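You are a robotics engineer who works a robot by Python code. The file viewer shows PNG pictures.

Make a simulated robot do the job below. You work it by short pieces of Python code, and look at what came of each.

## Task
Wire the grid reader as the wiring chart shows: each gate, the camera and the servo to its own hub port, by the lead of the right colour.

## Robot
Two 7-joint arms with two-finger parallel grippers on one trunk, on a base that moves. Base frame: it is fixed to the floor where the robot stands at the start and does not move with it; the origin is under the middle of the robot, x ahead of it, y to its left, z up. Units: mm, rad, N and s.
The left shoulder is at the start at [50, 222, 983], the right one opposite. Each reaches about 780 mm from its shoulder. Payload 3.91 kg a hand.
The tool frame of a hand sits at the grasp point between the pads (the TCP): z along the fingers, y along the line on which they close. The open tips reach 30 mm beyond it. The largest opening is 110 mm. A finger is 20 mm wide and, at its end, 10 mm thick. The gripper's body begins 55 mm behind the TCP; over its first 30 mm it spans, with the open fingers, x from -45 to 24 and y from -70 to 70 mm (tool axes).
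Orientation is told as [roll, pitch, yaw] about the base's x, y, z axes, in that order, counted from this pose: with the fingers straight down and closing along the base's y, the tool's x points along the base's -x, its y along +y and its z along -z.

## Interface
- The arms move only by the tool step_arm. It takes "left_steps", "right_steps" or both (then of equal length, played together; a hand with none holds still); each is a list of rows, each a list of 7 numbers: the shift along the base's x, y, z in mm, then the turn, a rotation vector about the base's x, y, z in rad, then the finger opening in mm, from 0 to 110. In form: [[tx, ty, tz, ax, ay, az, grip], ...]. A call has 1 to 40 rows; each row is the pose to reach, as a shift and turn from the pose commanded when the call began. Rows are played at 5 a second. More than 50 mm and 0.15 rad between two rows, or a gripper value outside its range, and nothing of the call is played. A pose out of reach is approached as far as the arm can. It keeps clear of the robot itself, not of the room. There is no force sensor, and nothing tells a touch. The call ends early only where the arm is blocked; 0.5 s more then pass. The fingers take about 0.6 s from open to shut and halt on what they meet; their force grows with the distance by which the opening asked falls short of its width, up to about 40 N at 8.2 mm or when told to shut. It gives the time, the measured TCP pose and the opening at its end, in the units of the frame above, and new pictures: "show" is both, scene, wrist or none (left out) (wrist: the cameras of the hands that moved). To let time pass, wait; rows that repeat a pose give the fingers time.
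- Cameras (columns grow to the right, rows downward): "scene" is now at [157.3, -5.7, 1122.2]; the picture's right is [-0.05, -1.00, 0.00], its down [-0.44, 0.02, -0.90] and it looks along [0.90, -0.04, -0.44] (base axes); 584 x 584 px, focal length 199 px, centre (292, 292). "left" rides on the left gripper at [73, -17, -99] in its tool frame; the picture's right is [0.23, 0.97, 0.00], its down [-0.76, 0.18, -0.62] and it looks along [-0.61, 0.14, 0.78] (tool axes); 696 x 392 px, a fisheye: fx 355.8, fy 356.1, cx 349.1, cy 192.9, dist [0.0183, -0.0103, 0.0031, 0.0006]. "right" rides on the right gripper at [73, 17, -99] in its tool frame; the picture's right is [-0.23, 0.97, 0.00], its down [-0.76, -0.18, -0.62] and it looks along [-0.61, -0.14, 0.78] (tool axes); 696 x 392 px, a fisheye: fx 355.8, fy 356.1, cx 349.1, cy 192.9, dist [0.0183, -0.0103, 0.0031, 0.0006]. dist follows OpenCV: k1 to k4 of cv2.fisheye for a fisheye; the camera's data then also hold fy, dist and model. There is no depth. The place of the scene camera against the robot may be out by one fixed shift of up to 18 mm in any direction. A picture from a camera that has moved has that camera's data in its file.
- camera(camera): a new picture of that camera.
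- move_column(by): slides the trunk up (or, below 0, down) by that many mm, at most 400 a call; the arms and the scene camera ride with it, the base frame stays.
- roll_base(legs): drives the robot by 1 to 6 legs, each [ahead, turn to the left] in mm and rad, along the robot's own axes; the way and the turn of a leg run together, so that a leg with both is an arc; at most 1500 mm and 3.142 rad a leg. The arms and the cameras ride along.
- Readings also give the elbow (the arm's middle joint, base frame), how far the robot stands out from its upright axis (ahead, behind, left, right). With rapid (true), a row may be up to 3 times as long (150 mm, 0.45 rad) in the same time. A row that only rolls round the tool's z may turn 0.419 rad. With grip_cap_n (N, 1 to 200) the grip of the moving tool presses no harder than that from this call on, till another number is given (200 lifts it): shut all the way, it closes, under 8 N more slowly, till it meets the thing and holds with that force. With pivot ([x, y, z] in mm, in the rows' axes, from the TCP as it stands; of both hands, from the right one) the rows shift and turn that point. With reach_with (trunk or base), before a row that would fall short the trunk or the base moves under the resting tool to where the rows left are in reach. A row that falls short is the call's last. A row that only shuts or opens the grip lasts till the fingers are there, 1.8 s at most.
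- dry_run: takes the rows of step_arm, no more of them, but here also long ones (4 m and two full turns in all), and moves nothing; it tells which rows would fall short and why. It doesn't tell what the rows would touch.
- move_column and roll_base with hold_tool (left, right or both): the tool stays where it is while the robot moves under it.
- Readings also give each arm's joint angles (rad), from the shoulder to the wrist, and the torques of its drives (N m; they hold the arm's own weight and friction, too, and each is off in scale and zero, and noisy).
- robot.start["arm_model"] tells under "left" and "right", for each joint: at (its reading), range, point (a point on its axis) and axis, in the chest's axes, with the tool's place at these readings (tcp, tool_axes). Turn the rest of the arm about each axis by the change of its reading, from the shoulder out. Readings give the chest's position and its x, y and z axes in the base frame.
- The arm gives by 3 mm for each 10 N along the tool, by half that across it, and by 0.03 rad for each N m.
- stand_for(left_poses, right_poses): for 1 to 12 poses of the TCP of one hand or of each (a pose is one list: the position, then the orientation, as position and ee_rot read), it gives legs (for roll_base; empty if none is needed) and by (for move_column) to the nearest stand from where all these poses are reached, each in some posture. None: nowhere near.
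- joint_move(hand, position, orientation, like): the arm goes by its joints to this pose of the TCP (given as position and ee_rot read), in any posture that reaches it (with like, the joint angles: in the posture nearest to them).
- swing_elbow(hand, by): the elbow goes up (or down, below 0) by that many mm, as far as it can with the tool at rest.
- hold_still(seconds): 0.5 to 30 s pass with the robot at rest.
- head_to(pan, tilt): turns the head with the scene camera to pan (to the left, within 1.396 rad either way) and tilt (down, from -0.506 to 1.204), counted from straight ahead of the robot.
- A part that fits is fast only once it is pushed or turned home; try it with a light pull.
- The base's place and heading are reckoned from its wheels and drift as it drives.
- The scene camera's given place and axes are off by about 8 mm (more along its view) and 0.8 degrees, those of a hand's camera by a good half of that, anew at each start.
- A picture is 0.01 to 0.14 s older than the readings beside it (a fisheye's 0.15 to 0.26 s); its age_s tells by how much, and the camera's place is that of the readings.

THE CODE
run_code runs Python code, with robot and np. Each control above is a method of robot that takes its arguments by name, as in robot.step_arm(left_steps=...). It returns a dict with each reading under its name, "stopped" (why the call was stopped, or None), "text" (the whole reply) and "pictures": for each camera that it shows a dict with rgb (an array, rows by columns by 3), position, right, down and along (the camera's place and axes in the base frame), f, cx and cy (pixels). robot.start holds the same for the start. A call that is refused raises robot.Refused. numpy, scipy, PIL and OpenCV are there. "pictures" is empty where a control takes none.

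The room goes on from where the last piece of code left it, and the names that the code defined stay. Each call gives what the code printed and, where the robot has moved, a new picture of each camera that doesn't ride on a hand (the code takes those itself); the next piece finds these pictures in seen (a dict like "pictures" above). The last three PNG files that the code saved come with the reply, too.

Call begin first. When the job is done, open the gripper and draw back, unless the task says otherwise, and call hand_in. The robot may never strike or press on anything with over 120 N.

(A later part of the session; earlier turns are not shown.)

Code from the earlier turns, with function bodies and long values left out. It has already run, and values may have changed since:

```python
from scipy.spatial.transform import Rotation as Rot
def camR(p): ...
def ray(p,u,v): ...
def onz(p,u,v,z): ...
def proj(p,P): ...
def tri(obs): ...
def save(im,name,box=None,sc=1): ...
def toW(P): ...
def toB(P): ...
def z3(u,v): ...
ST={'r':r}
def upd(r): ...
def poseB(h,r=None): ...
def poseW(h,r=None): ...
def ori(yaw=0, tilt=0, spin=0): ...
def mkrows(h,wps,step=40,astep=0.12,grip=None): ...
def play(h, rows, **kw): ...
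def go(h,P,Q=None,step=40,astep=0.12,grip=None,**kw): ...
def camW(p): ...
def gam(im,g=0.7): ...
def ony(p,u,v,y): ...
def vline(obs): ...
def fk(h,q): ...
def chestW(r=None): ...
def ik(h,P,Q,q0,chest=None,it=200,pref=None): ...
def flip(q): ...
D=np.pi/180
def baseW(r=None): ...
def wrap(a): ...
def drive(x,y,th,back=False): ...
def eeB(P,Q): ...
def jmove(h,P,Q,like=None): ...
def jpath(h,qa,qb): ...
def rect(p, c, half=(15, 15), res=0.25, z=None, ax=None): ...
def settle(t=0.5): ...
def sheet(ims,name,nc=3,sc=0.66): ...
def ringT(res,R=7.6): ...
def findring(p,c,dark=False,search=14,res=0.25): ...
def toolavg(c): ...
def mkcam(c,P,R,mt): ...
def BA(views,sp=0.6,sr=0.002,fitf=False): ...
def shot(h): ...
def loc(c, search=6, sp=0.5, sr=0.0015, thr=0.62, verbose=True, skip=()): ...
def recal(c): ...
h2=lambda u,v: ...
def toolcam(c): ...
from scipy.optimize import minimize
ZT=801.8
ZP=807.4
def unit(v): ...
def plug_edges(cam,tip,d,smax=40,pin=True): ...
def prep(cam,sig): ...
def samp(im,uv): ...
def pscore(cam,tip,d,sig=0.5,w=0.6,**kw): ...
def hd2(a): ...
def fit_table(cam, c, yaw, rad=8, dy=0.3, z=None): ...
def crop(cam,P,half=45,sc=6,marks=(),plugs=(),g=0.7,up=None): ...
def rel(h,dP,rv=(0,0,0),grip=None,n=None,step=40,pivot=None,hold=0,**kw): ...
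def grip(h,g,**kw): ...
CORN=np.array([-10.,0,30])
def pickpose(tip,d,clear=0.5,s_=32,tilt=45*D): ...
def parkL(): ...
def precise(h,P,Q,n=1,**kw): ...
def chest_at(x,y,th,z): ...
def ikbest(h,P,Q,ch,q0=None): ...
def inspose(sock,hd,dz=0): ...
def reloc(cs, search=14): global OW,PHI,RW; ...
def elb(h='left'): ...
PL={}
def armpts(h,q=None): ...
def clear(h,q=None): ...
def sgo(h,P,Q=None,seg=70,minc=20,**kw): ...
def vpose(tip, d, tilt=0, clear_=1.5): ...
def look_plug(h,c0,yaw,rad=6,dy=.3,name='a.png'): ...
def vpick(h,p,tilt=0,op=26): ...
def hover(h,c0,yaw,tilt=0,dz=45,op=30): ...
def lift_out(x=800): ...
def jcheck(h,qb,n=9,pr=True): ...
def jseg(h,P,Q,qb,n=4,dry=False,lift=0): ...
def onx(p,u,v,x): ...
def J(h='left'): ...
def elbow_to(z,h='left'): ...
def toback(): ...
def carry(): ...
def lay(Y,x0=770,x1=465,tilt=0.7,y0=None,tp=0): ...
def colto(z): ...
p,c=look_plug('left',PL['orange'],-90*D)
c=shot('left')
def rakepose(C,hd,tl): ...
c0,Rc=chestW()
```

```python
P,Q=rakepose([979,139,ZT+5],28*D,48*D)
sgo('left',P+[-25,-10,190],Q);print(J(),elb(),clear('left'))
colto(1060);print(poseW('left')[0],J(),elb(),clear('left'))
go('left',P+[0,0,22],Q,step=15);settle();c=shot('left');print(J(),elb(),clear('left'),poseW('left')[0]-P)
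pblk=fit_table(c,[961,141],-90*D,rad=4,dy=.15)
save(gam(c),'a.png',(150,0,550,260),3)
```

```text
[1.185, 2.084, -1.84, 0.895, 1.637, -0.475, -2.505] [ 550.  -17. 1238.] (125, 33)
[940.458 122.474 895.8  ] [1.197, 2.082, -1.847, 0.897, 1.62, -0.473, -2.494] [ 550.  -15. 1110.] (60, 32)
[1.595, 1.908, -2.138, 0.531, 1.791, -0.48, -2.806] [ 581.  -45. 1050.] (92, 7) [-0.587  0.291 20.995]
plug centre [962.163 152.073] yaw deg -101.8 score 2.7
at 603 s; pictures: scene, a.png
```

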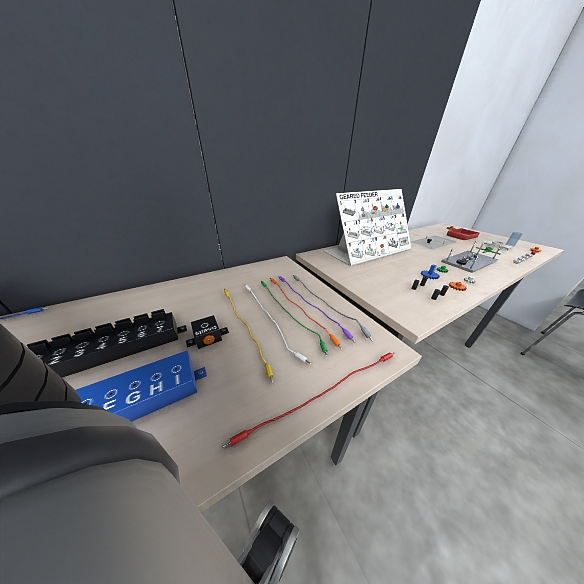

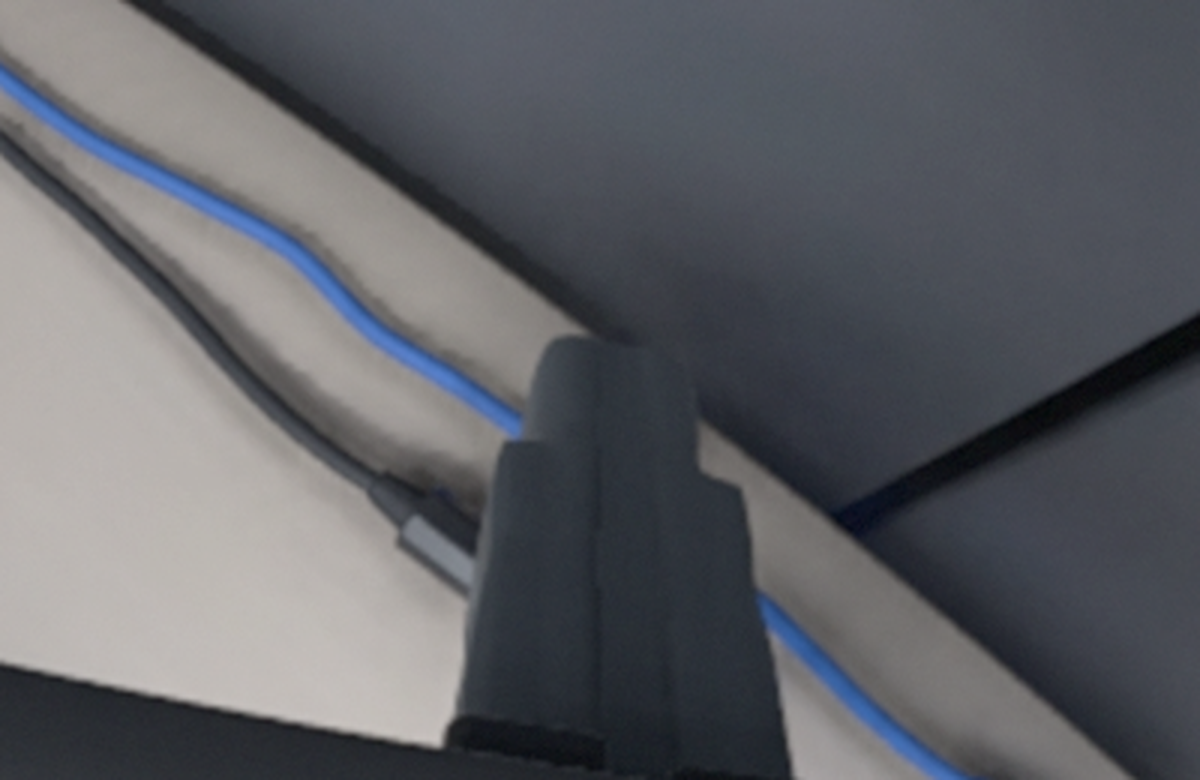

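```python
rel('left',[0,0,-21],step=8);rel('left',[-14,0,-1],step=6);rel('left',[-14,-3,-2.5],step=6);rel('left',[-95,-15,0],step=12)
print(poseW('left')[0],J(),clear('left'))
rel('left',[6,0,0]);rel('left',[0,0,70],step=20,grip=50);settle();c=shot('left');save(gam(c),'a.png',sc=1.5)
```

```text
[843.506 111.716 830.7  ] [1.237, 2.349, -2.026, 1.417, 0.841, -0.387, -1.698] (20, 129)
at 612 s; pictures: scene, a.png
```

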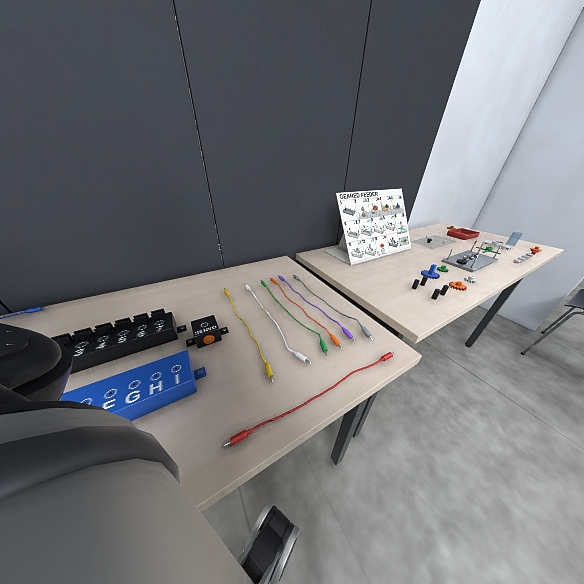

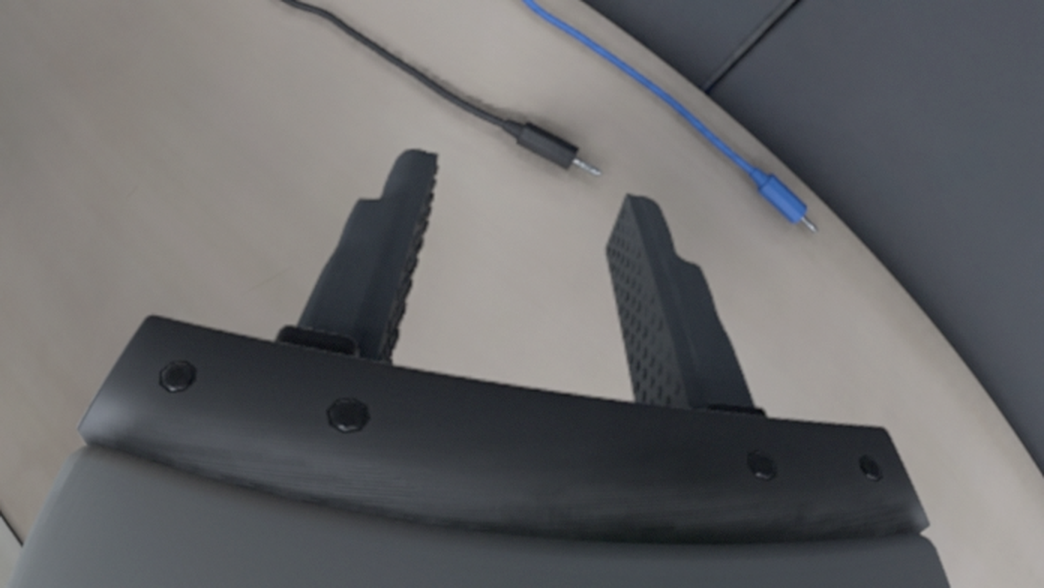

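```python
print(J(),elb(),clear('left'))
pblk=fit_table(c,onz(c,548/1.5,146/1.5,ZP)[:2],-85*D,rad=4)
print([onz(c,u/1.5,v/1.5,ZT+2).round() for u,v in[(490,118),(440,88),(380,50),(320,12)]])
pblue=fit_table(c,onz(c,782/1.5,198/1.5,ZP)[:2],-90*D,rad=4)
```

```text
[0.934, 2.389, -1.862, 1.445, 1.21, -0.325, -1.887] [ 481.    2. 1180.] (41, 124)
plug centre [921.773 137.526] yaw deg -78.6 score 3.69
[array([917., 165., 804.]), array([915., 192., 804.]), array([913., 227., 804.]), array([912., 267., 804.])]
plug centre [982.984  31.814] yaw deg -88.4 score 4.59
at 612 s; pictures: none, as the robot has not moved
```

```python
P,Q=rakepose([934,178,ZT+0.8],35*D,48*D)
sgo('left',[885,130,900],Q,grip=0);colto(1100);elbow_to(1260);print(J(),elb(),clear('left'))
sgo('left',P+[0,0,20],Q);print(J(),elb(),clear('left'))
settle();rel('left',P-poseW('left')[0],step=8)
for i in range(4):
    r=rel('left',[-25,2,0],step=9);print(poseW('left')[0],elb(),clear('left'))
    if clear('left')[0]<40: break
rel('left',[6,0,0]);rel('left',[0,0,60],step=20,grip=50);settle();c=shot('left');save(gam(c),'a.png',sc=1.5);print(J(),elb(),clear('left'))
```

```text
[0.569, 2.175, -1.881, 1.22, 1.691, -0.176, -1.944] [ 549.  -51. 1227.] (111, 87)
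[1.482, 1.937, -2.435, 0.637, 1.936, -0.302, -2.541] [ 572.  -32. 1096.] (75, 51)
[897.281 170.662 828.9  ] [ 564.  -25. 1113.] (66, 76)
[869.684 171.135 829.8  ] [ 552.  -13. 1129.] (50, 102)
[845.6   173.744 832.5  ] [ 518.   10. 1132.] (20, 128)
[0.887, 2.176, -2.136, 1.168, 1.358, -0.133, -1.759] [ 534.  -18. 1190.] (53, 120)
at 625 s; pictures: scene, a.png
```

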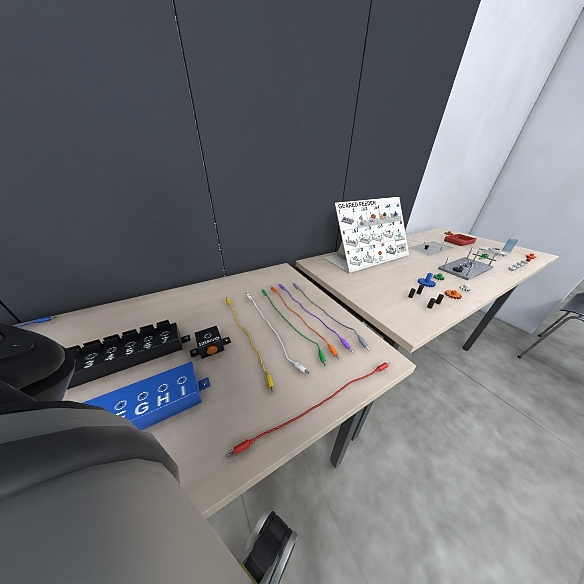

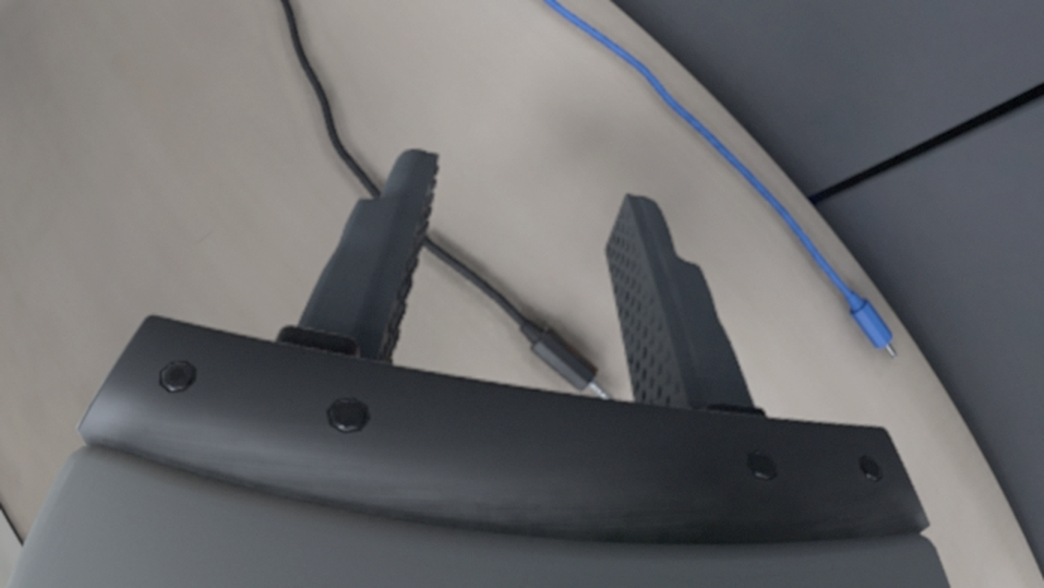

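```python
pblk=fit_table(c,onz(c,564/1.5,360/1.5,ZP)[:2],-95*D,rad=4)
pblue=fit_table(c,onz(c,872/1.5,325/1.5,ZP)[:2],-90*D,rad=4)
print([onz(c,u/1.5,v/1.5,ZT+1.8).round(1) for u,v in[(845,290),(823,262),(795,228),(765,194)]],'edge',onz(c,810/1.5,200/1.5,ZT))
P,Q=rakepose([990.5,72,ZT+0.8],10*D,52*D)
sgo('left',[930,90,900],Q,grip=0);print(J(),elb(),clear('left'))
go('left',P+[-10,0,25],Q,step=15);settle();rel('left',P+[0,0,12]-poseW('left')[0],Rot.from_matrix(Q@poseW('left')[1].T).as_rotvec(),step=8);settle()
c=shot('left');print(J(),elb(),clear('left'),poseW('left')[0]-P)
T=c['T'];save(crop(c,T[0]+T[1]@[0,0,30],90,5,marks=[[985,y,ZT+1.8] for y in(40,50,100,110)]+[[1006,y,ZT] for y in(30,50,100,120)]),'a.png')
```

```text
plug centre [859.289 140.022] yaw deg -85.1 score 3.45
plug centre [983.52   31.936] yaw deg -88.5 score 4.73
[array([986.1,  53.9, 803.6]), array([986.1,  73.5, 803.6]), array([986.1,  96.6, 803.6]), array([985.8, 119.4, 803.6])] edge [1007.514   98.003  801.8  ]
[0.635, 2.0, -2.054, 1.031, 1.229, 0.262, -1.677] [ 578.  -58. 1183.] (106, 38)
[0.728, 1.703, -2.313, 0.717, 1.339, 0.305, -1.559] [ 619.  -85. 1108.] (143, -4) [-0.536 -1.455 12.25 ]
at 630 s; pictures: scene, a.png
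```

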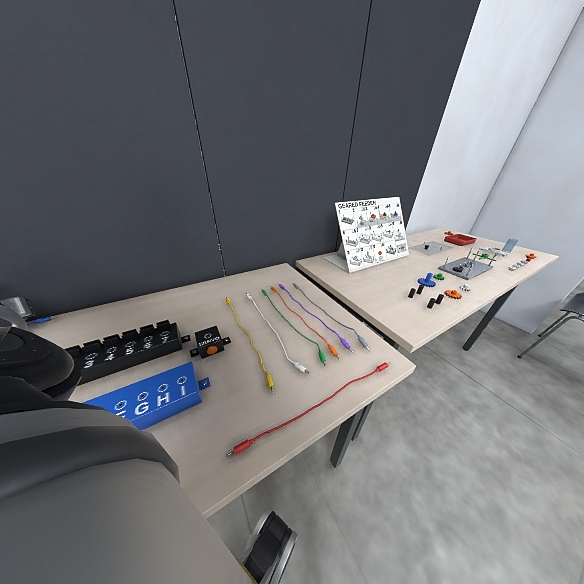

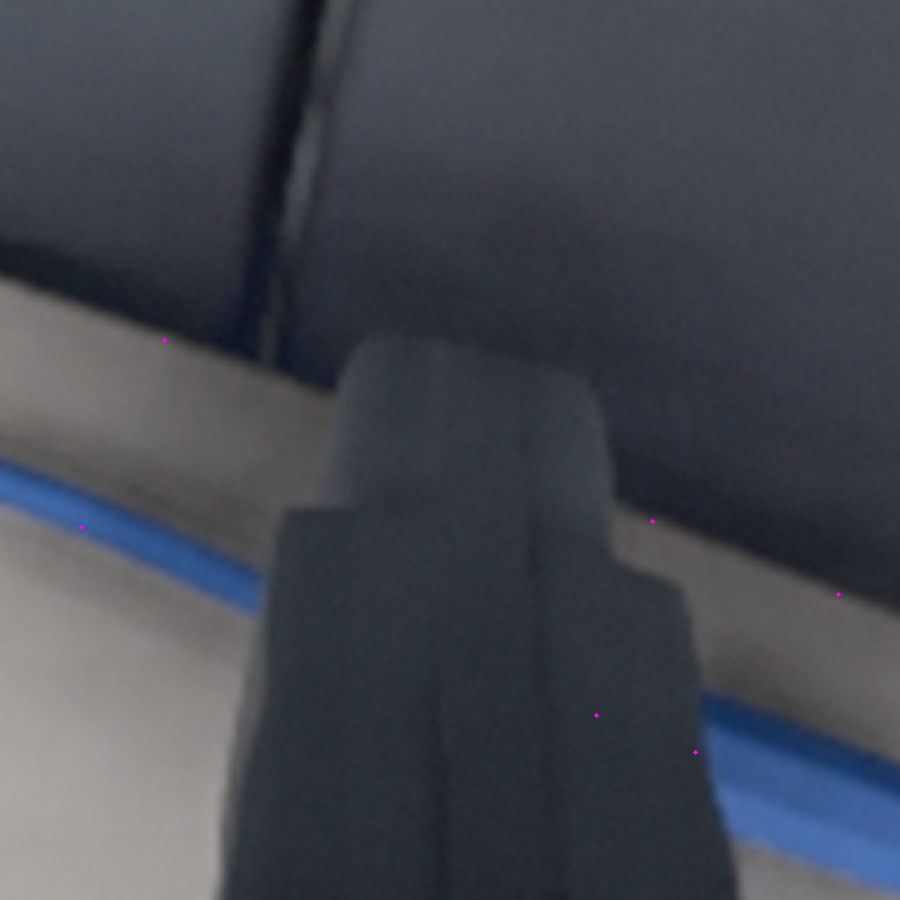

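```python
rel('left',[1.8,0,-12],step=6)
for i in range(5):
    r=rel('left',[-24,2,0],step=8);print(poseW('left')[0],elb(),clear('left'))
    if clear('left')[0]<55: break
rel('left',[6,0,0]);rel('left',[0,0,60],step=20,grip=50);settle();c=shot('left');save(gam(c),'a.png',sc=1.5);print(J(),elb(),clear('left'))
```

```text
[949.836  69.849 829.8  ] [ 615.  -84. 1123.] (134, 19)
[925.705  71.318 830.4  ] [ 603.  -74. 1140.] (123, 43)
[903.272  74.367 829.5  ] [ 596.  -71. 1155.] (113, 67)
[878.446  77.674 829.   ] [ 590.  -66. 1169.] (99, 93)
[854.58   77.736 827.7  ] [ 587.  -63. 1183.] (90, 116)
[0.49, 2.142, -2.058, 1.436, 2.009, 0.41, -2.452] [ 561.  -62. 1230.] (82, 112)
at 641 s; pictures: scene, a.png
```

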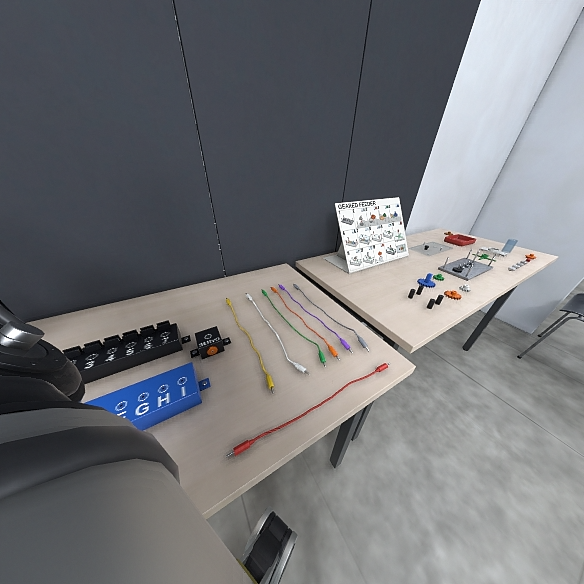

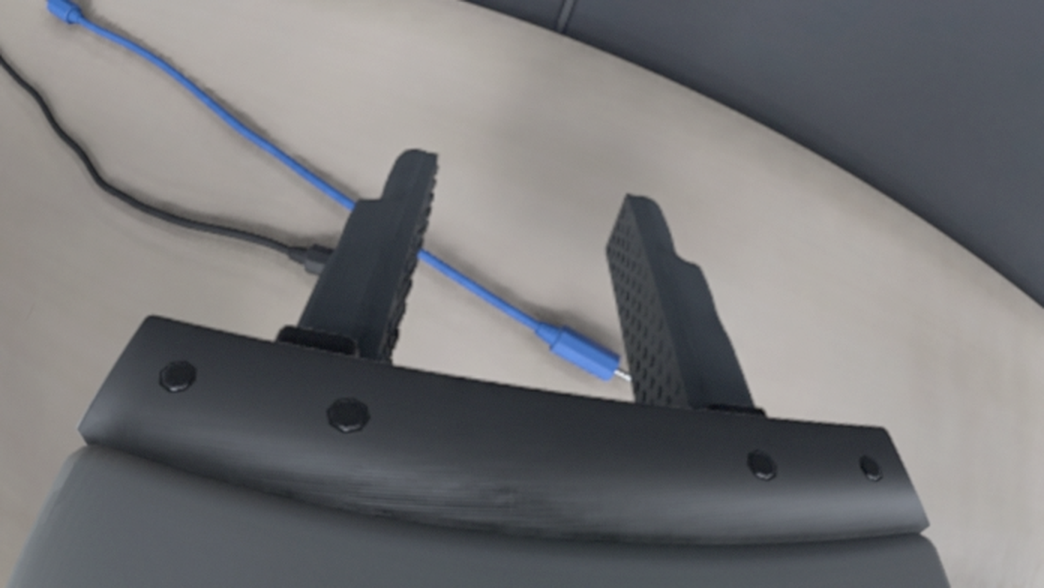

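```python
pblue=fit_table(c,onz(c,585/1.5,353/1.5,ZP)[:2],-105*D,rad=4)
colto(1200);rel('left',[-20,-40,40],grip=30)
qs=[1.17,2.22,-1.52,1.31,1.88,-1.37,1.74];m=jcheck('left',qs)
assert m[:,3].min()>50 and m[:,4].min()>20 and m[:,2].min()>920
jmove('left',[800,-30,1020],ori(90*D,0),qs)
sgo('left',[850,20,980],ori(80*D,0.3));colto(1140)
cb_=pblue[0]-27*pblue[1];yb=np.arctan2(pblue[1][1],pblue[1][0])
hover('left',cb_,yb,tilt=0.4)
p,c=look_plug('left',cb_,yb)
print(elb(),J(),clear('left'))
save(crop(c,p[0]-22*p[1],60,3,plugs=[p]),'a.png')
```

```text
plug centre [859.003  39.056] yaw deg -99.1 score 5.08
[[ 837.   38. 1026.  122.  132.]
 [ 842.   26. 1007.  142.  129.]
 [ 845.   14.  995.  158.  128.]
 [ 845.    2.  988.  167.  120.]
 [ 842.   -9.  987.  161.  122.]
 [ 837.  -17.  991.  176.  138.]
 [ 828.  -23.  999.  173.  125.]
 [ 817.  -28. 1011.  166.  113.]
 [ 801.  -30. 1025.  157.  118.]]
left [1.131, 2.22, -1.534, 1.319, 1.909, -1.335, 1.745] [ 800.354  -30.033 1019.   ] None
loc: only []
plug centre [859.459  37.339] yaw deg -98.8 score 5.3
[ 584.  -45. 1175.] [1.087, 1.923, -1.805, 1.03, 1.667, -1.1, 1.682] (124, 65)
at 653 s; pictures: scene, a.png
```

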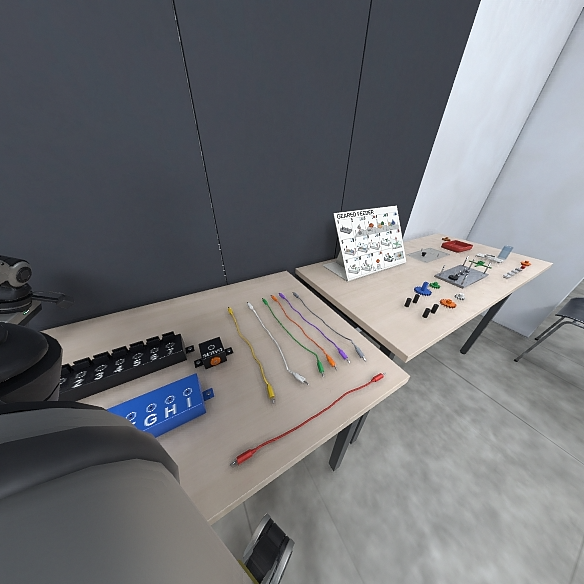

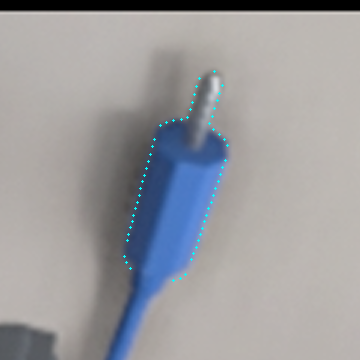

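```python
vpick('left',p,tilt=0.4)
colto(1200)
sgo('left',[885,0,1000],ori(80*D,0.4));sgo('left',[890,-110,1200],ori(45*D,0.9));print(J(),elb())
elbow_to(1200);print(J(),elb(),clear('left'));assert J()[0]>1.4
for P,hd,tl in [([880,-150,1195],10,1.0),([880,-300,1195],-15,1.0),([860,-450,1195],-20,0.9)]:
    sgo('left',P,ori(hd*D,tl),seg=90)
lay(-507,x0=780,x1=470,tp=0.4,tilt=0.8)
toback()
sgo('left',[850,60,980],ori(90*D,0.4));elbow_to(1290);colto(1130);settle();c=shot('left');save(gam(c),'b.png')
pblk=fit_table(c,[859,140],-85*D,rad=6)
```

```text
gap 10.9 err [ 0.461 -0.422  0.574] (133, 64)
[0.813, 2.117, -0.871, 1.583, 1.038, -1.527, 1.508] [ 552.  -41. 1306.]
[1.583, 1.902, -1.169, 1.578, 0.628, -1.826, 1.236] [ 588.  -45. 1204.] (139, 78)
laid [ 470.308 -509.801  903.5  ] [ 627. -336. 1098.] [1.105, 0.787, -1.541, 2.232, 0.901, -1.866, 2.531]
[1.429, 2.108, -1.405, 1.728, 1.068, -1.422, 1.302] [ 541.   -5. 1221.]
[1.155, 2.224, -1.527, 1.323, 1.892, -1.365, 1.759] [ 517.    0. 1264.] (157, 120)
plug centre [859.823 136.214] yaw deg -86.2 score 3.73
at 711 s; pictures: scene, b.png
```

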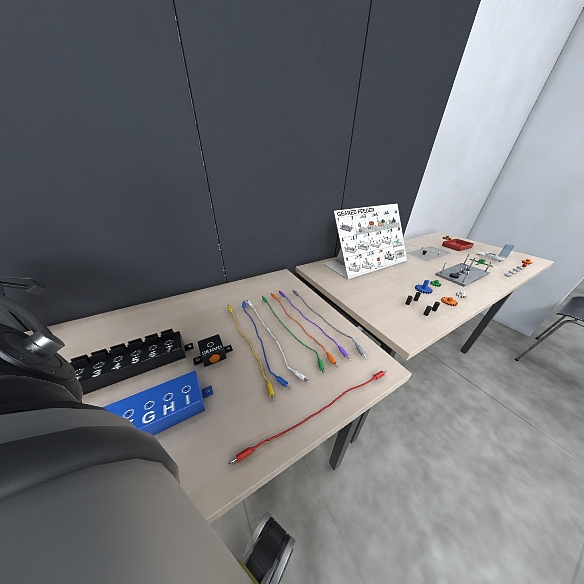

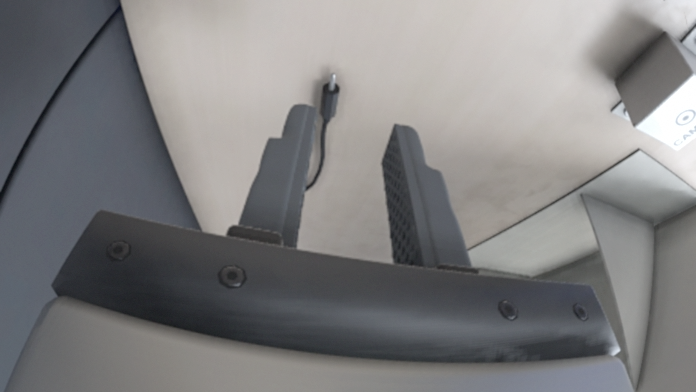

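```python
colto(1090)
cb_=pblk[0]-27*pblk[1]
hover('left',cb_,-94*D,tilt=0.5,dz=40)
p,c=look_plug('left',cb_,-86*D,rad=4,dy=.15)
print(elb(),J(),clear('left'))
save(crop(c,p[0]-22*p[1],60,3,plugs=[p]),'a.png')
ctr=p[0]-27*p[1];d=hd2(np.arctan2(p[1][1],p[1][0])-6*D)
vpick('left',(ctr+27*d,d),tilt=0.5,op=28)
assert 9<ST['r']['left_finger_gap']<13
colto(1200);carry()
sgo('left',[640,-560,1200],ori(-45*D,0.6));sgo('left',[400,-600,1200],ori(-75*D,0.5));print(J(),elb())
```

```text
loc: only []
plug centre [859.393 137.939] yaw deg -86.1 score 4.11
[ 611.  -91. 1142.] [0.396, 1.829, -1.824, 0.67, 2.443, -0.953, 1.316] (151, 61)
gap 10.9 err [-0.651  0.235 -1.822] (154, 61)
[0.237, 2.56, -0.986, 1.763, 1.508, -0.984, 1.756] [ 501. -124. 1436.]
[1.59, 1.998, -1.173, 1.756, 0.686, -1.894, 1.299] [ 564.  -27. 1201.] (121, 118)
[1.546, 1.497, -1.129, 1.731, 0.906, -1.433, 0.895] [ 642. -148. 1197.]
[1.861, 0.641, -1.19, 2.105, 1.576, -1.785, 1.267] [ 610. -382. 1266.]
at 746 s; pictures: scene, a.png
```

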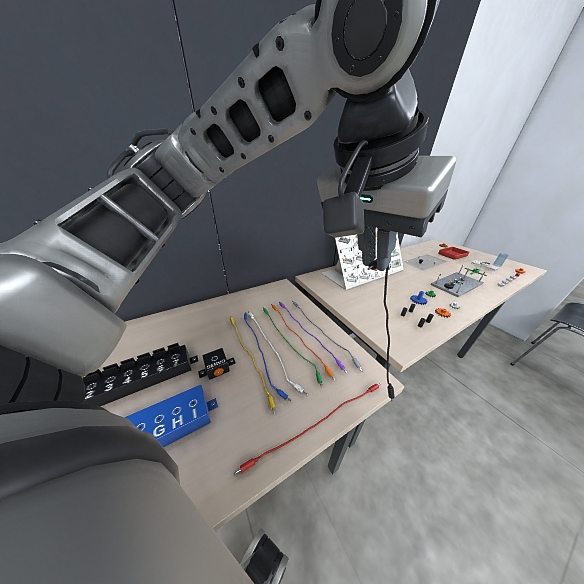

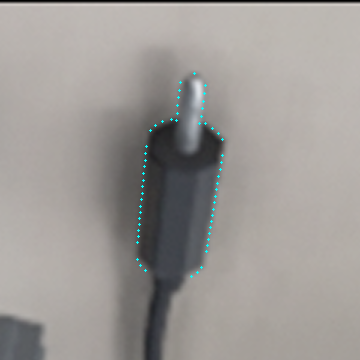

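```python
colto(1230);b=baseW();print(b)
r=upd(robot.roll_base(legs=[[-105,0],[0,float(0.17-b[2])],[25,0]]));print(baseW(),r['stopped'])
upd(robot.head_to(pan=-0.17,tilt=0.8))
print(poseW('left')[0],poseW('right')[0],J('right'))
sgo('right',[600,-380,1000],ori(70*D,0),seg=110,grip=110);settle();ca=shot('right')
sgo('right',[600,-300,980],ori(90*D,-0.2),seg=110);settle();cb=shot('right')
reloc([ca,cb])
```

```text
[ 141.472 -293.352   -1.112]
[ 121.122 -198.447    0.178] None
[ 483.304  -36.398 1243.6  ] [ 473.035 -503.806 1215.1  ] [2.335, 1.506, -1.705, 2.105, 1.976, -1.972, -0.098]
reloc n 25 shift [ 0.809 -2.344] rot mrad -4.5 median err 0.42 outliers 0 base [ 120.311 -198.259    0.183]
at 765 s; pictures: scene
```

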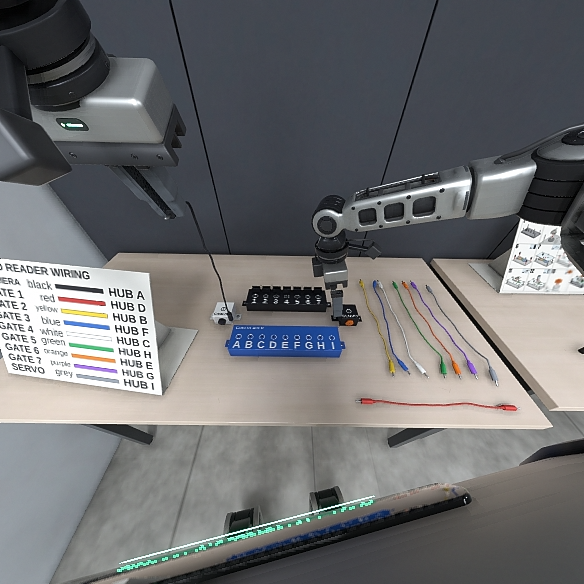

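```python
sgo('right',[560,-600,1050],ori(80*D,0),seg=110,grip=30)
colto(1170)
sgo('left',[440,-200,1180],ori(-60*D,0.7));sgo('left',[436,-350,1175],ori(-90*D,0.75));settle(6);print(J(),elb())
W=[]
for k,z in [(0.02,1130),(0.2,1095),(0.42,1045),(0.62,985),(0.82,910),(0.95,865),(1,850)]:
    W.append(([436,-350+275*k,z],ori(-90*D,0.75-0.25*k)))
q=J()
for P,Q in W:
    q,e1,e2,el=ik('left',P,Q,q);print(P,round(e1,1),clear('left',q));assert clear('left',q)[0]>20
play('left',mkrows('left',W,step=20));settle();P,_=poseW('left');print(P,clear('left'))
assert abs(P[2]-850)<6
rel('left',[0,0,ZT+2.7+10*np.sin(.5)+30*np.cos(.5)-P[2]],n=2);grip('left',26);rel('left',[0,-10,70],step=25)
```

```text
[1.614, -0.065, -1.129, 1.688, 1.651, -1.248, 0.038] [ 425.   41. 1191.]
[436, -344.5, 1130] 0.0 (110, 483)
[436, -295.0, 1095] 0.0 (101, 483)
[436, -234.5, 1045] 0.0 (115, 483)
[436, -179.5, 985] 0.0 (115, 483)
[436, -124.5, 910] 0.0 (97, 483)
[436, -88.75, 865] 0.0 (66, 483)
[436, -75, 850] 0.0 (53, 483)
[437.003 -74.429 850.5  ] (53, 483)
at 793 s; pictures: scene
```

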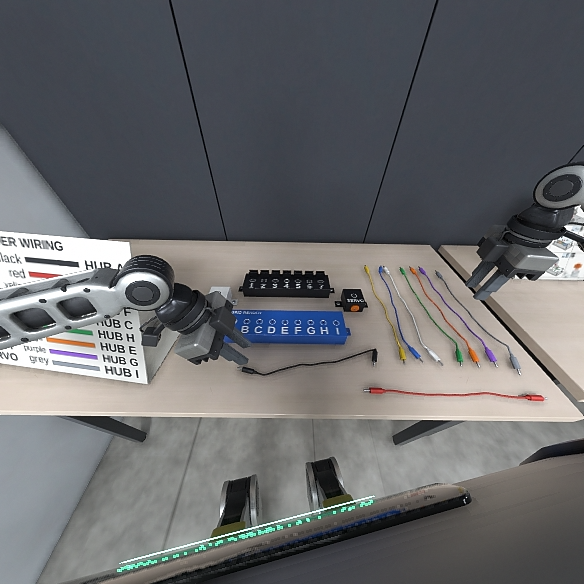

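```python
sgo('left',[430,-60,950],ori(-90*D,0.0))
sgo('right',[460,-420,900],ori(90*D,-0.2),seg=110,grip=110);settle();c=loc(shot('right'));save(gam(c),'a.png',sc=2)
```

```text
loc: only ['servo']
at 798 s; pictures: scene, a.png
```

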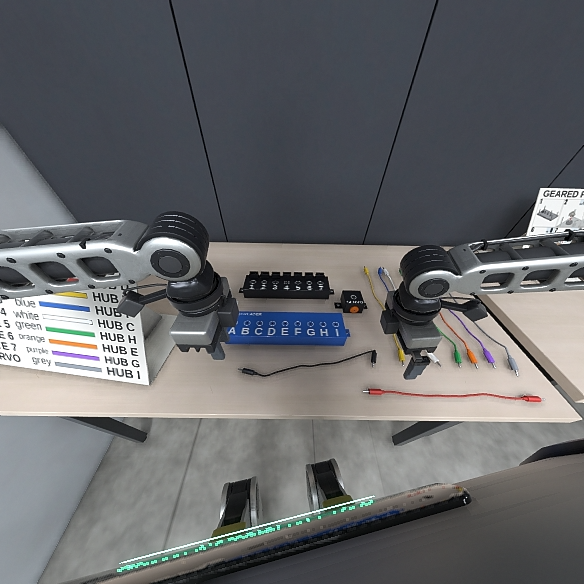

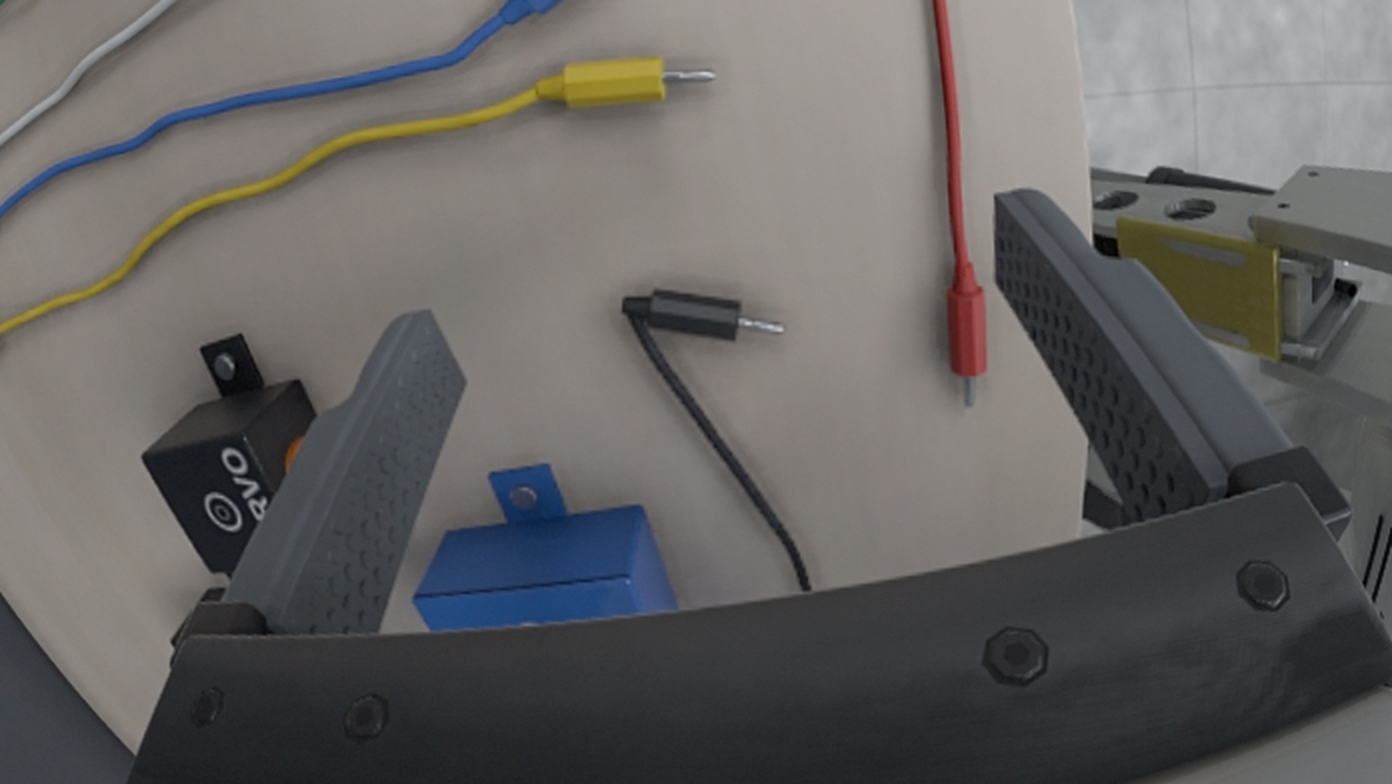

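```python
p=fit_table(c,onz(c,*h2(696,314),ZP)[:2],172*D,rad=4)
P,Q=vpose(p[0]+4*p[1],p[1],0,3.0)
sgo('right',P+[0,0,50],Q,grip=22)
p,c=look_plug('right',p[0]-27*p[1],np.arctan2(p[1][1],p[1][0]),rad=3,dy=.15)
P,Q=vpose(p[0]+4*p[1],p[1],0,3.0)
go('right',P+[0,0,12],Q);settle();rel('right',P-poseW('right')[0],n=2,hold=1);print(grip('right',0,hold=1)['right_finger_gap'])
rel('right',[0,0,12],n=2)
sgo('right',[470,-405,848],ori(45*D,0));sgo('right',[438,-412,848],ori(90*D,0));settle()
rel('right',[0,0,835.8-poseW('right')[0][2]],n=2);grip('right',26);rel('right',[0,0,50]);settle()
c=loc(shot('right'));save(gam(c),'a.png',sc=1.5);print(J('right'))
```

```text
plug centre [ 474.064 -397.968] yaw deg 159.5 score 3.85
loc right GHI [1.483 0.104 0.07 ] [-0.225 -0.384 -1.197] max px 0.10405775741094205
plug centre [ 474.27  -397.324] yaw deg 158.9 score 3.82
11.0
loc: only ['servo']
[1.684, 1.292, -2.122, 2.393, 1.264, -1.257, -0.253]
at 819 s; pictures: scene, a.png
```

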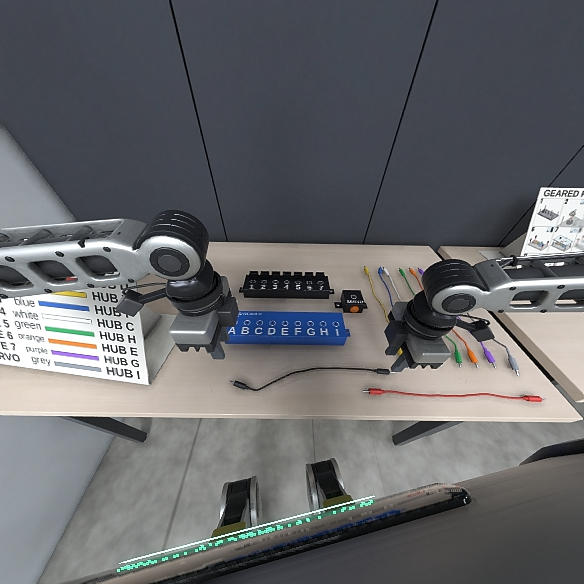

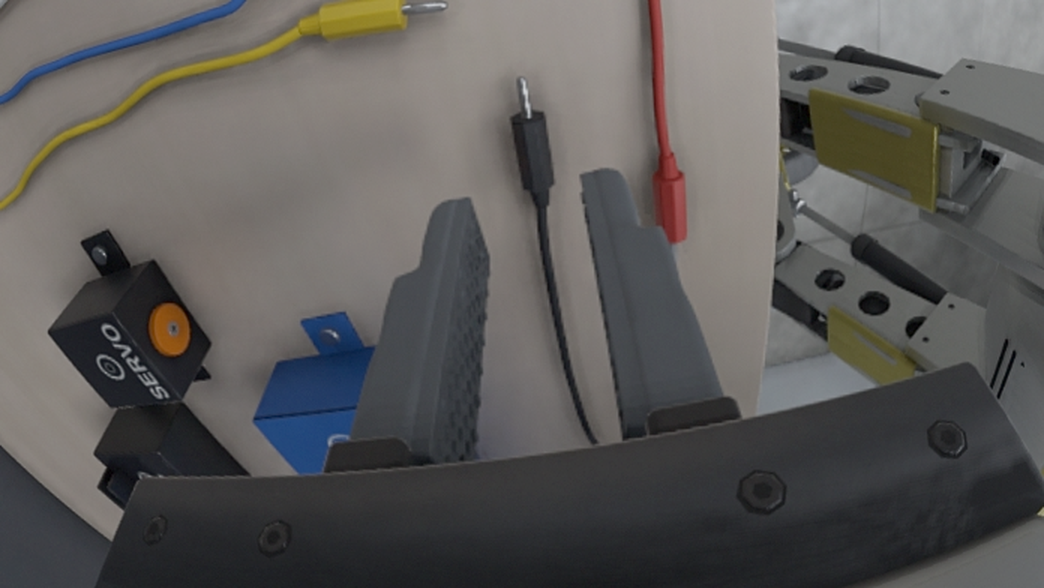

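```python
def tpick_hover(h,c0,yaw,dz=40,op=26):
    d=hd2(yaw);P,Q=pickpose(np.array([c0[0],c0[1],ZP])+27*d,d)
    sgo(h,P+[0,0,dz],Q,grip=op,seg=110)
    return look_plug(h,c0,yaw,rad=6,dy=.15)
def tpick(h,p,clear_=0.3):
    P,Q=pickpose(*p,clear=clear_)
    go(h,P+[0,0,10],Q,step=20);settle();c=loc(shot(h),verbose=False)
    p2=fit_table(c,(p[0]-27*p[1])[:2],np.arctan2(p[1][1],p[1][0]),rad=2,dy=0.0)
    P,Q=pickpose(*p2,clear=clear_);Pm,Qm=c['T']
    rel(h,P-Pm,Rot.from_matrix(Q@Qm.T).as_rotvec(),n=2,hold=1);settle();c1=loc(shot(h),verbose=False)
    print('pre-close err',c1['T'][0]-P)
    r=grip(h,0,hold=1);print('gap',r[h+'_finger_gap'])
    rel(h,[0,0,12],n=2);settle();c2=shot(h)
    print('expected in tool: tip',Q.T@(p2[0]-P),'d',Q.T@p2[1])
    return c1,c2
pr=fit_table(c,onz(c,533/1.5,152/1.5,ZP)[:2],-90*D,rad=4)
p,c=tpick_hover('right',pr[0]-27*pr[1],np.arctan2(pr[1][1],pr[1][0]));print(J('right'))
c1,c2=tpick('right',p)
TIP0=np.array([16.2,0,49.1]);D0=unit([1,0,1])
def tcrop(c,plugs=(),half=55,sc=4,**k): return crop(toolcam(c),[5,0,35],half,sc,plugs=plugs,**k)
save(np.hstack([tcrop(c1),tcrop(c2,[(TIP0,D0,dict(smax=26))])]),'a.png')
```

```text
plug centre [ 438.246 -409.764] yaw deg -93.4 score 4.08
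loc: only ['servo']
plug centre [ 438.5   -408.091] yaw deg -93.5 score 4.18
[1.524, 0.546, -2.155, 2.082, 1.429, -1.829, 0.279]
off by [-0.047  1.82  -2.384] []
plug centre [ 437.769 -407.967] yaw deg -93.5 score 4.1
pre-close err [0.365 0.509 2.111]
gap 10.9
expected in tool: tip [16.375  0.    48.88 ] d [0.707 0.    0.707]
at 828 s; pictures: scene, a.png
```

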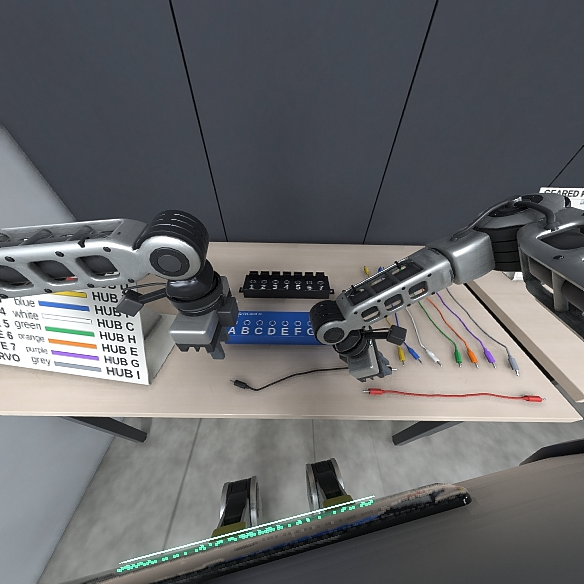

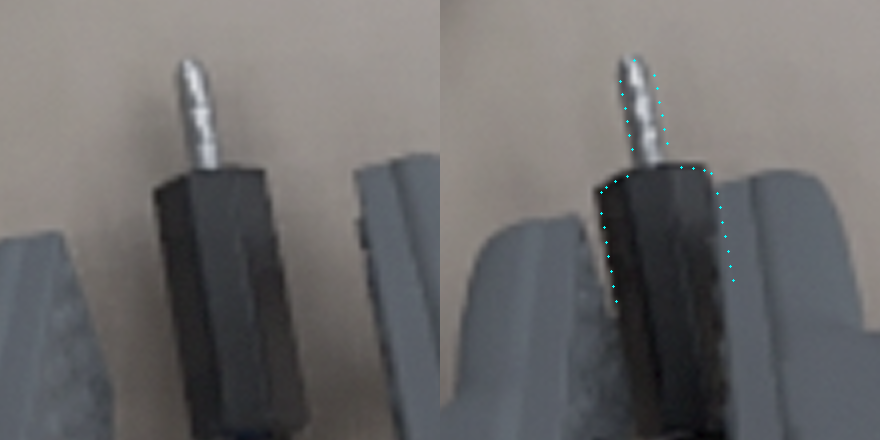

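```python
sgo('right',[440,-395,870],ori(90*D,-0.3));sgo('right',[445,-385,880],ori(50*D,0))
sgo('left',[420,-200,930],ori(-80*D,0.65),grip=110);settle()
cl=loc(shot('left'));cr=loc(shot('right'))
def intool(c,T):
    P,R=T;q={k:v for k,v in c.items()};q['position']=R.T@(c['position']-P)
    for k in('right','down','along'): q[k]=R.T@c[k]
    return q
def dvec(a,b): return unit([np.sin(a),np.sin(b),np.cos(a)])
def fit_hand(cams,tip=TIP0,a=np.pi/4,smax=26,rad=3):
    def mk(x):
        d=dvec(x[3]/15,x[4]/15);return x[:3]+14*d,d
    f=lambda x,**k:-np.mean([pscore(c,*mk(x),smax=smax,**k) for c in cams])
    x0=np.r_[tip-14*dvec(a,0),a*15,0];rng=np.random.default_rng(0)
    cand=sorted([(f(x,sig=1,w=1.2),tuple(x)) for x in [x0]+[x0+rng.uniform(-1,1,5)*[rad,1.5,rad,1.5,.5] for _ in range(400)]])[:5]
    best=min([minimize(f,np.array(x),method='Nelder-Mead',options=dict(initial_simplex=np.array(x)+np.vstack([np.zeros(5),.7*np.eye(5)]),xatol=.03,fatol=1e-3)) for _,x in cand],key=lambda o:o.fun)
    t,d=mk(best.x);print('in hand tip',t,'pitch',round(best.x[3]/15/D,1),'yaw',round(best.x[4]/15/D,1),'score',round(-best.fun,2));return t,d
cams=[intool(cr,cr['T']),intool(cl,cr['T'])]
HR=fit_hand(cams)
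save(np.hstack([crop(cams[0],[5,0,35],50,5,plugs=[(*HR,dict(smax=26))]),crop(cams[1],[5,0,35],41.67,6,plugs=[(*HR,dict(smax=40))],up=[0,0,-10],marks=[[10,5.5,30],[-10,5.5,30]])]),'a.png');save(gam(cl),'b.png')
```

```text
loc left DEFGHI45 [ 0.862 -0.46   0.312] [-2.173 -0.782 -0.396] max px 0.12469633061743934
loc: only []
in hand tip [16.301 -0.531 50.543] pitch 45.2 yaw 0.1 score 4.03
at 837 s; pictures: scene, a.png, b.png
```

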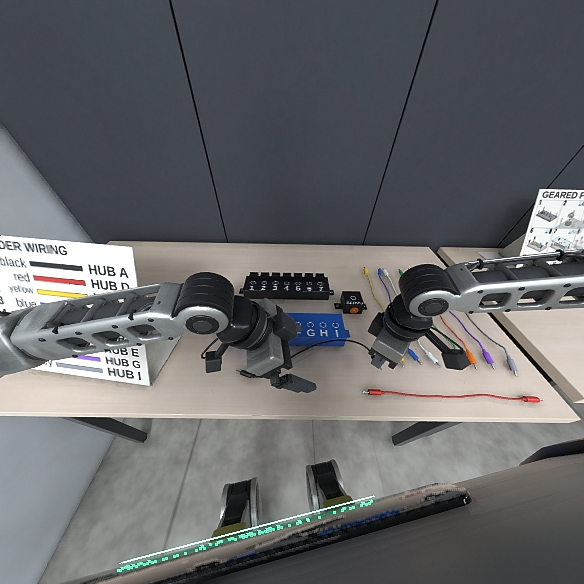

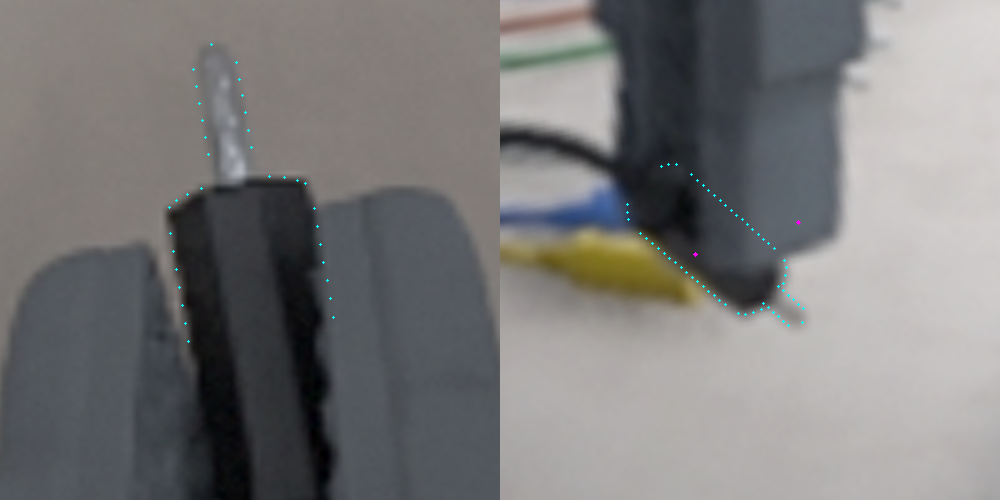

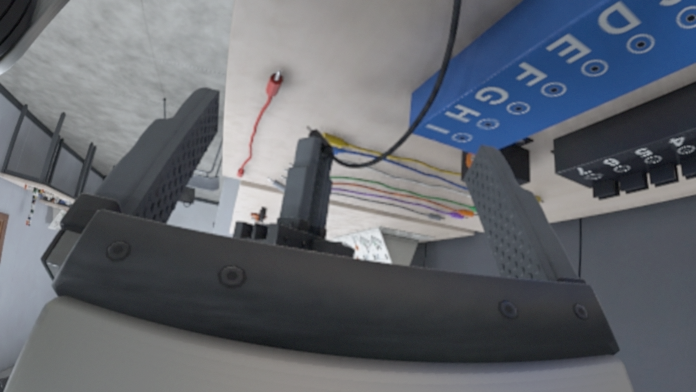

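```python
sgo('left',[420,-80,950],ori(-90*D,0.0))
sgo('right',[440,-410,865],ori(90*D,0))
sgo('left',[410,-80,900],ori(-100*D,-0.5),grip=60);settle();c=loc(shot('left'));save(gam(c),'a.png',sc=1.5)
```

```text
loc left ABCD234c [ 0.575  0.181 -0.022] [0.342 0.295 1.358] max px 0.18726943620973202
at 844 s; pictures: scene, a.png
```

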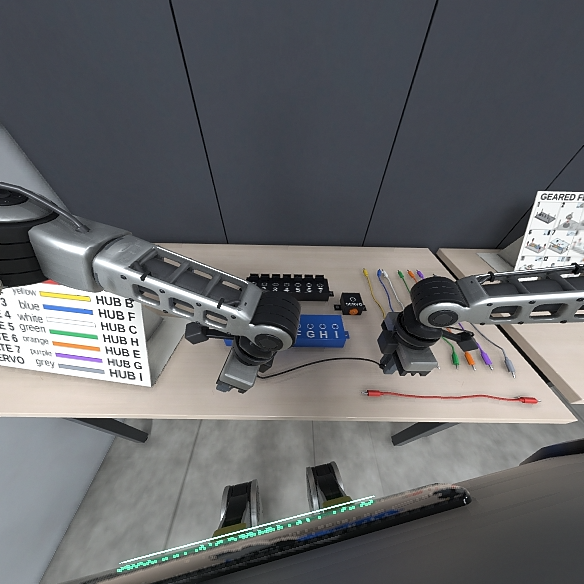

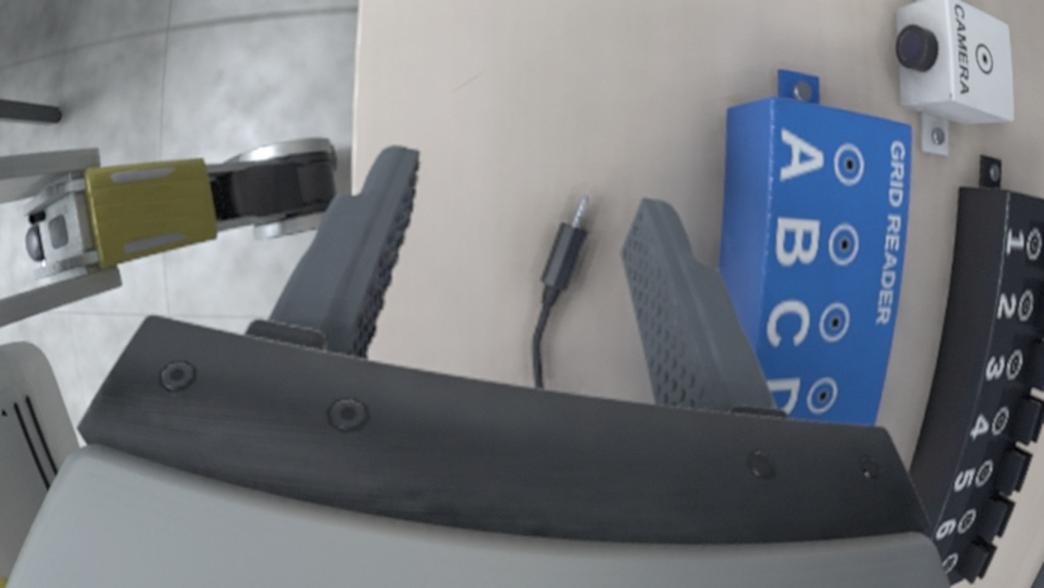

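```python
pl=fit_table(c,onz(c,564/1.5,257/1.5,ZP)[:2],72*D,rad=4)
yaw=np.arctan2(pl[1][1],pl[1][0])
p,c=tpick_hover('left',pl[0]-27*pl[1],yaw);print(J('left'))
c1,c2=tpick('left',p,clear_=0.0)
HL=fit_hand([toolcam(c2)])
save(np.hstack([tcrop(c1),tcrop(c2,[(TIP0,D0,dict(smax=26))])]),'a.png')
```

```text
plug centre [435.074 -89.355] yaw deg 71.3 score 3.6
loc left ABCD12 [-0.09   0.345  0.157] [ 0.372 -0.671 -0.607] max px 0.06222093043095356
plug centre [435.682 -90.011] yaw deg 71.7 score 3.41
[1.532, -0.185, -2.142, 1.747, 1.354, -1.808, -0.075]
plug centre [435.838 -90.011] yaw deg 72.8 score 3.26
pre-close err [-0.458  1.122  0.418]
gap 11.0
expected in tool: tip [16.587 -0.    48.668] d [0.707 0.    0.707]
in hand tip [12.864  1.183 56.378] pitch 49.4 yaw -1.1 score 4.25
at 850 s; pictures: scene, a.png
```

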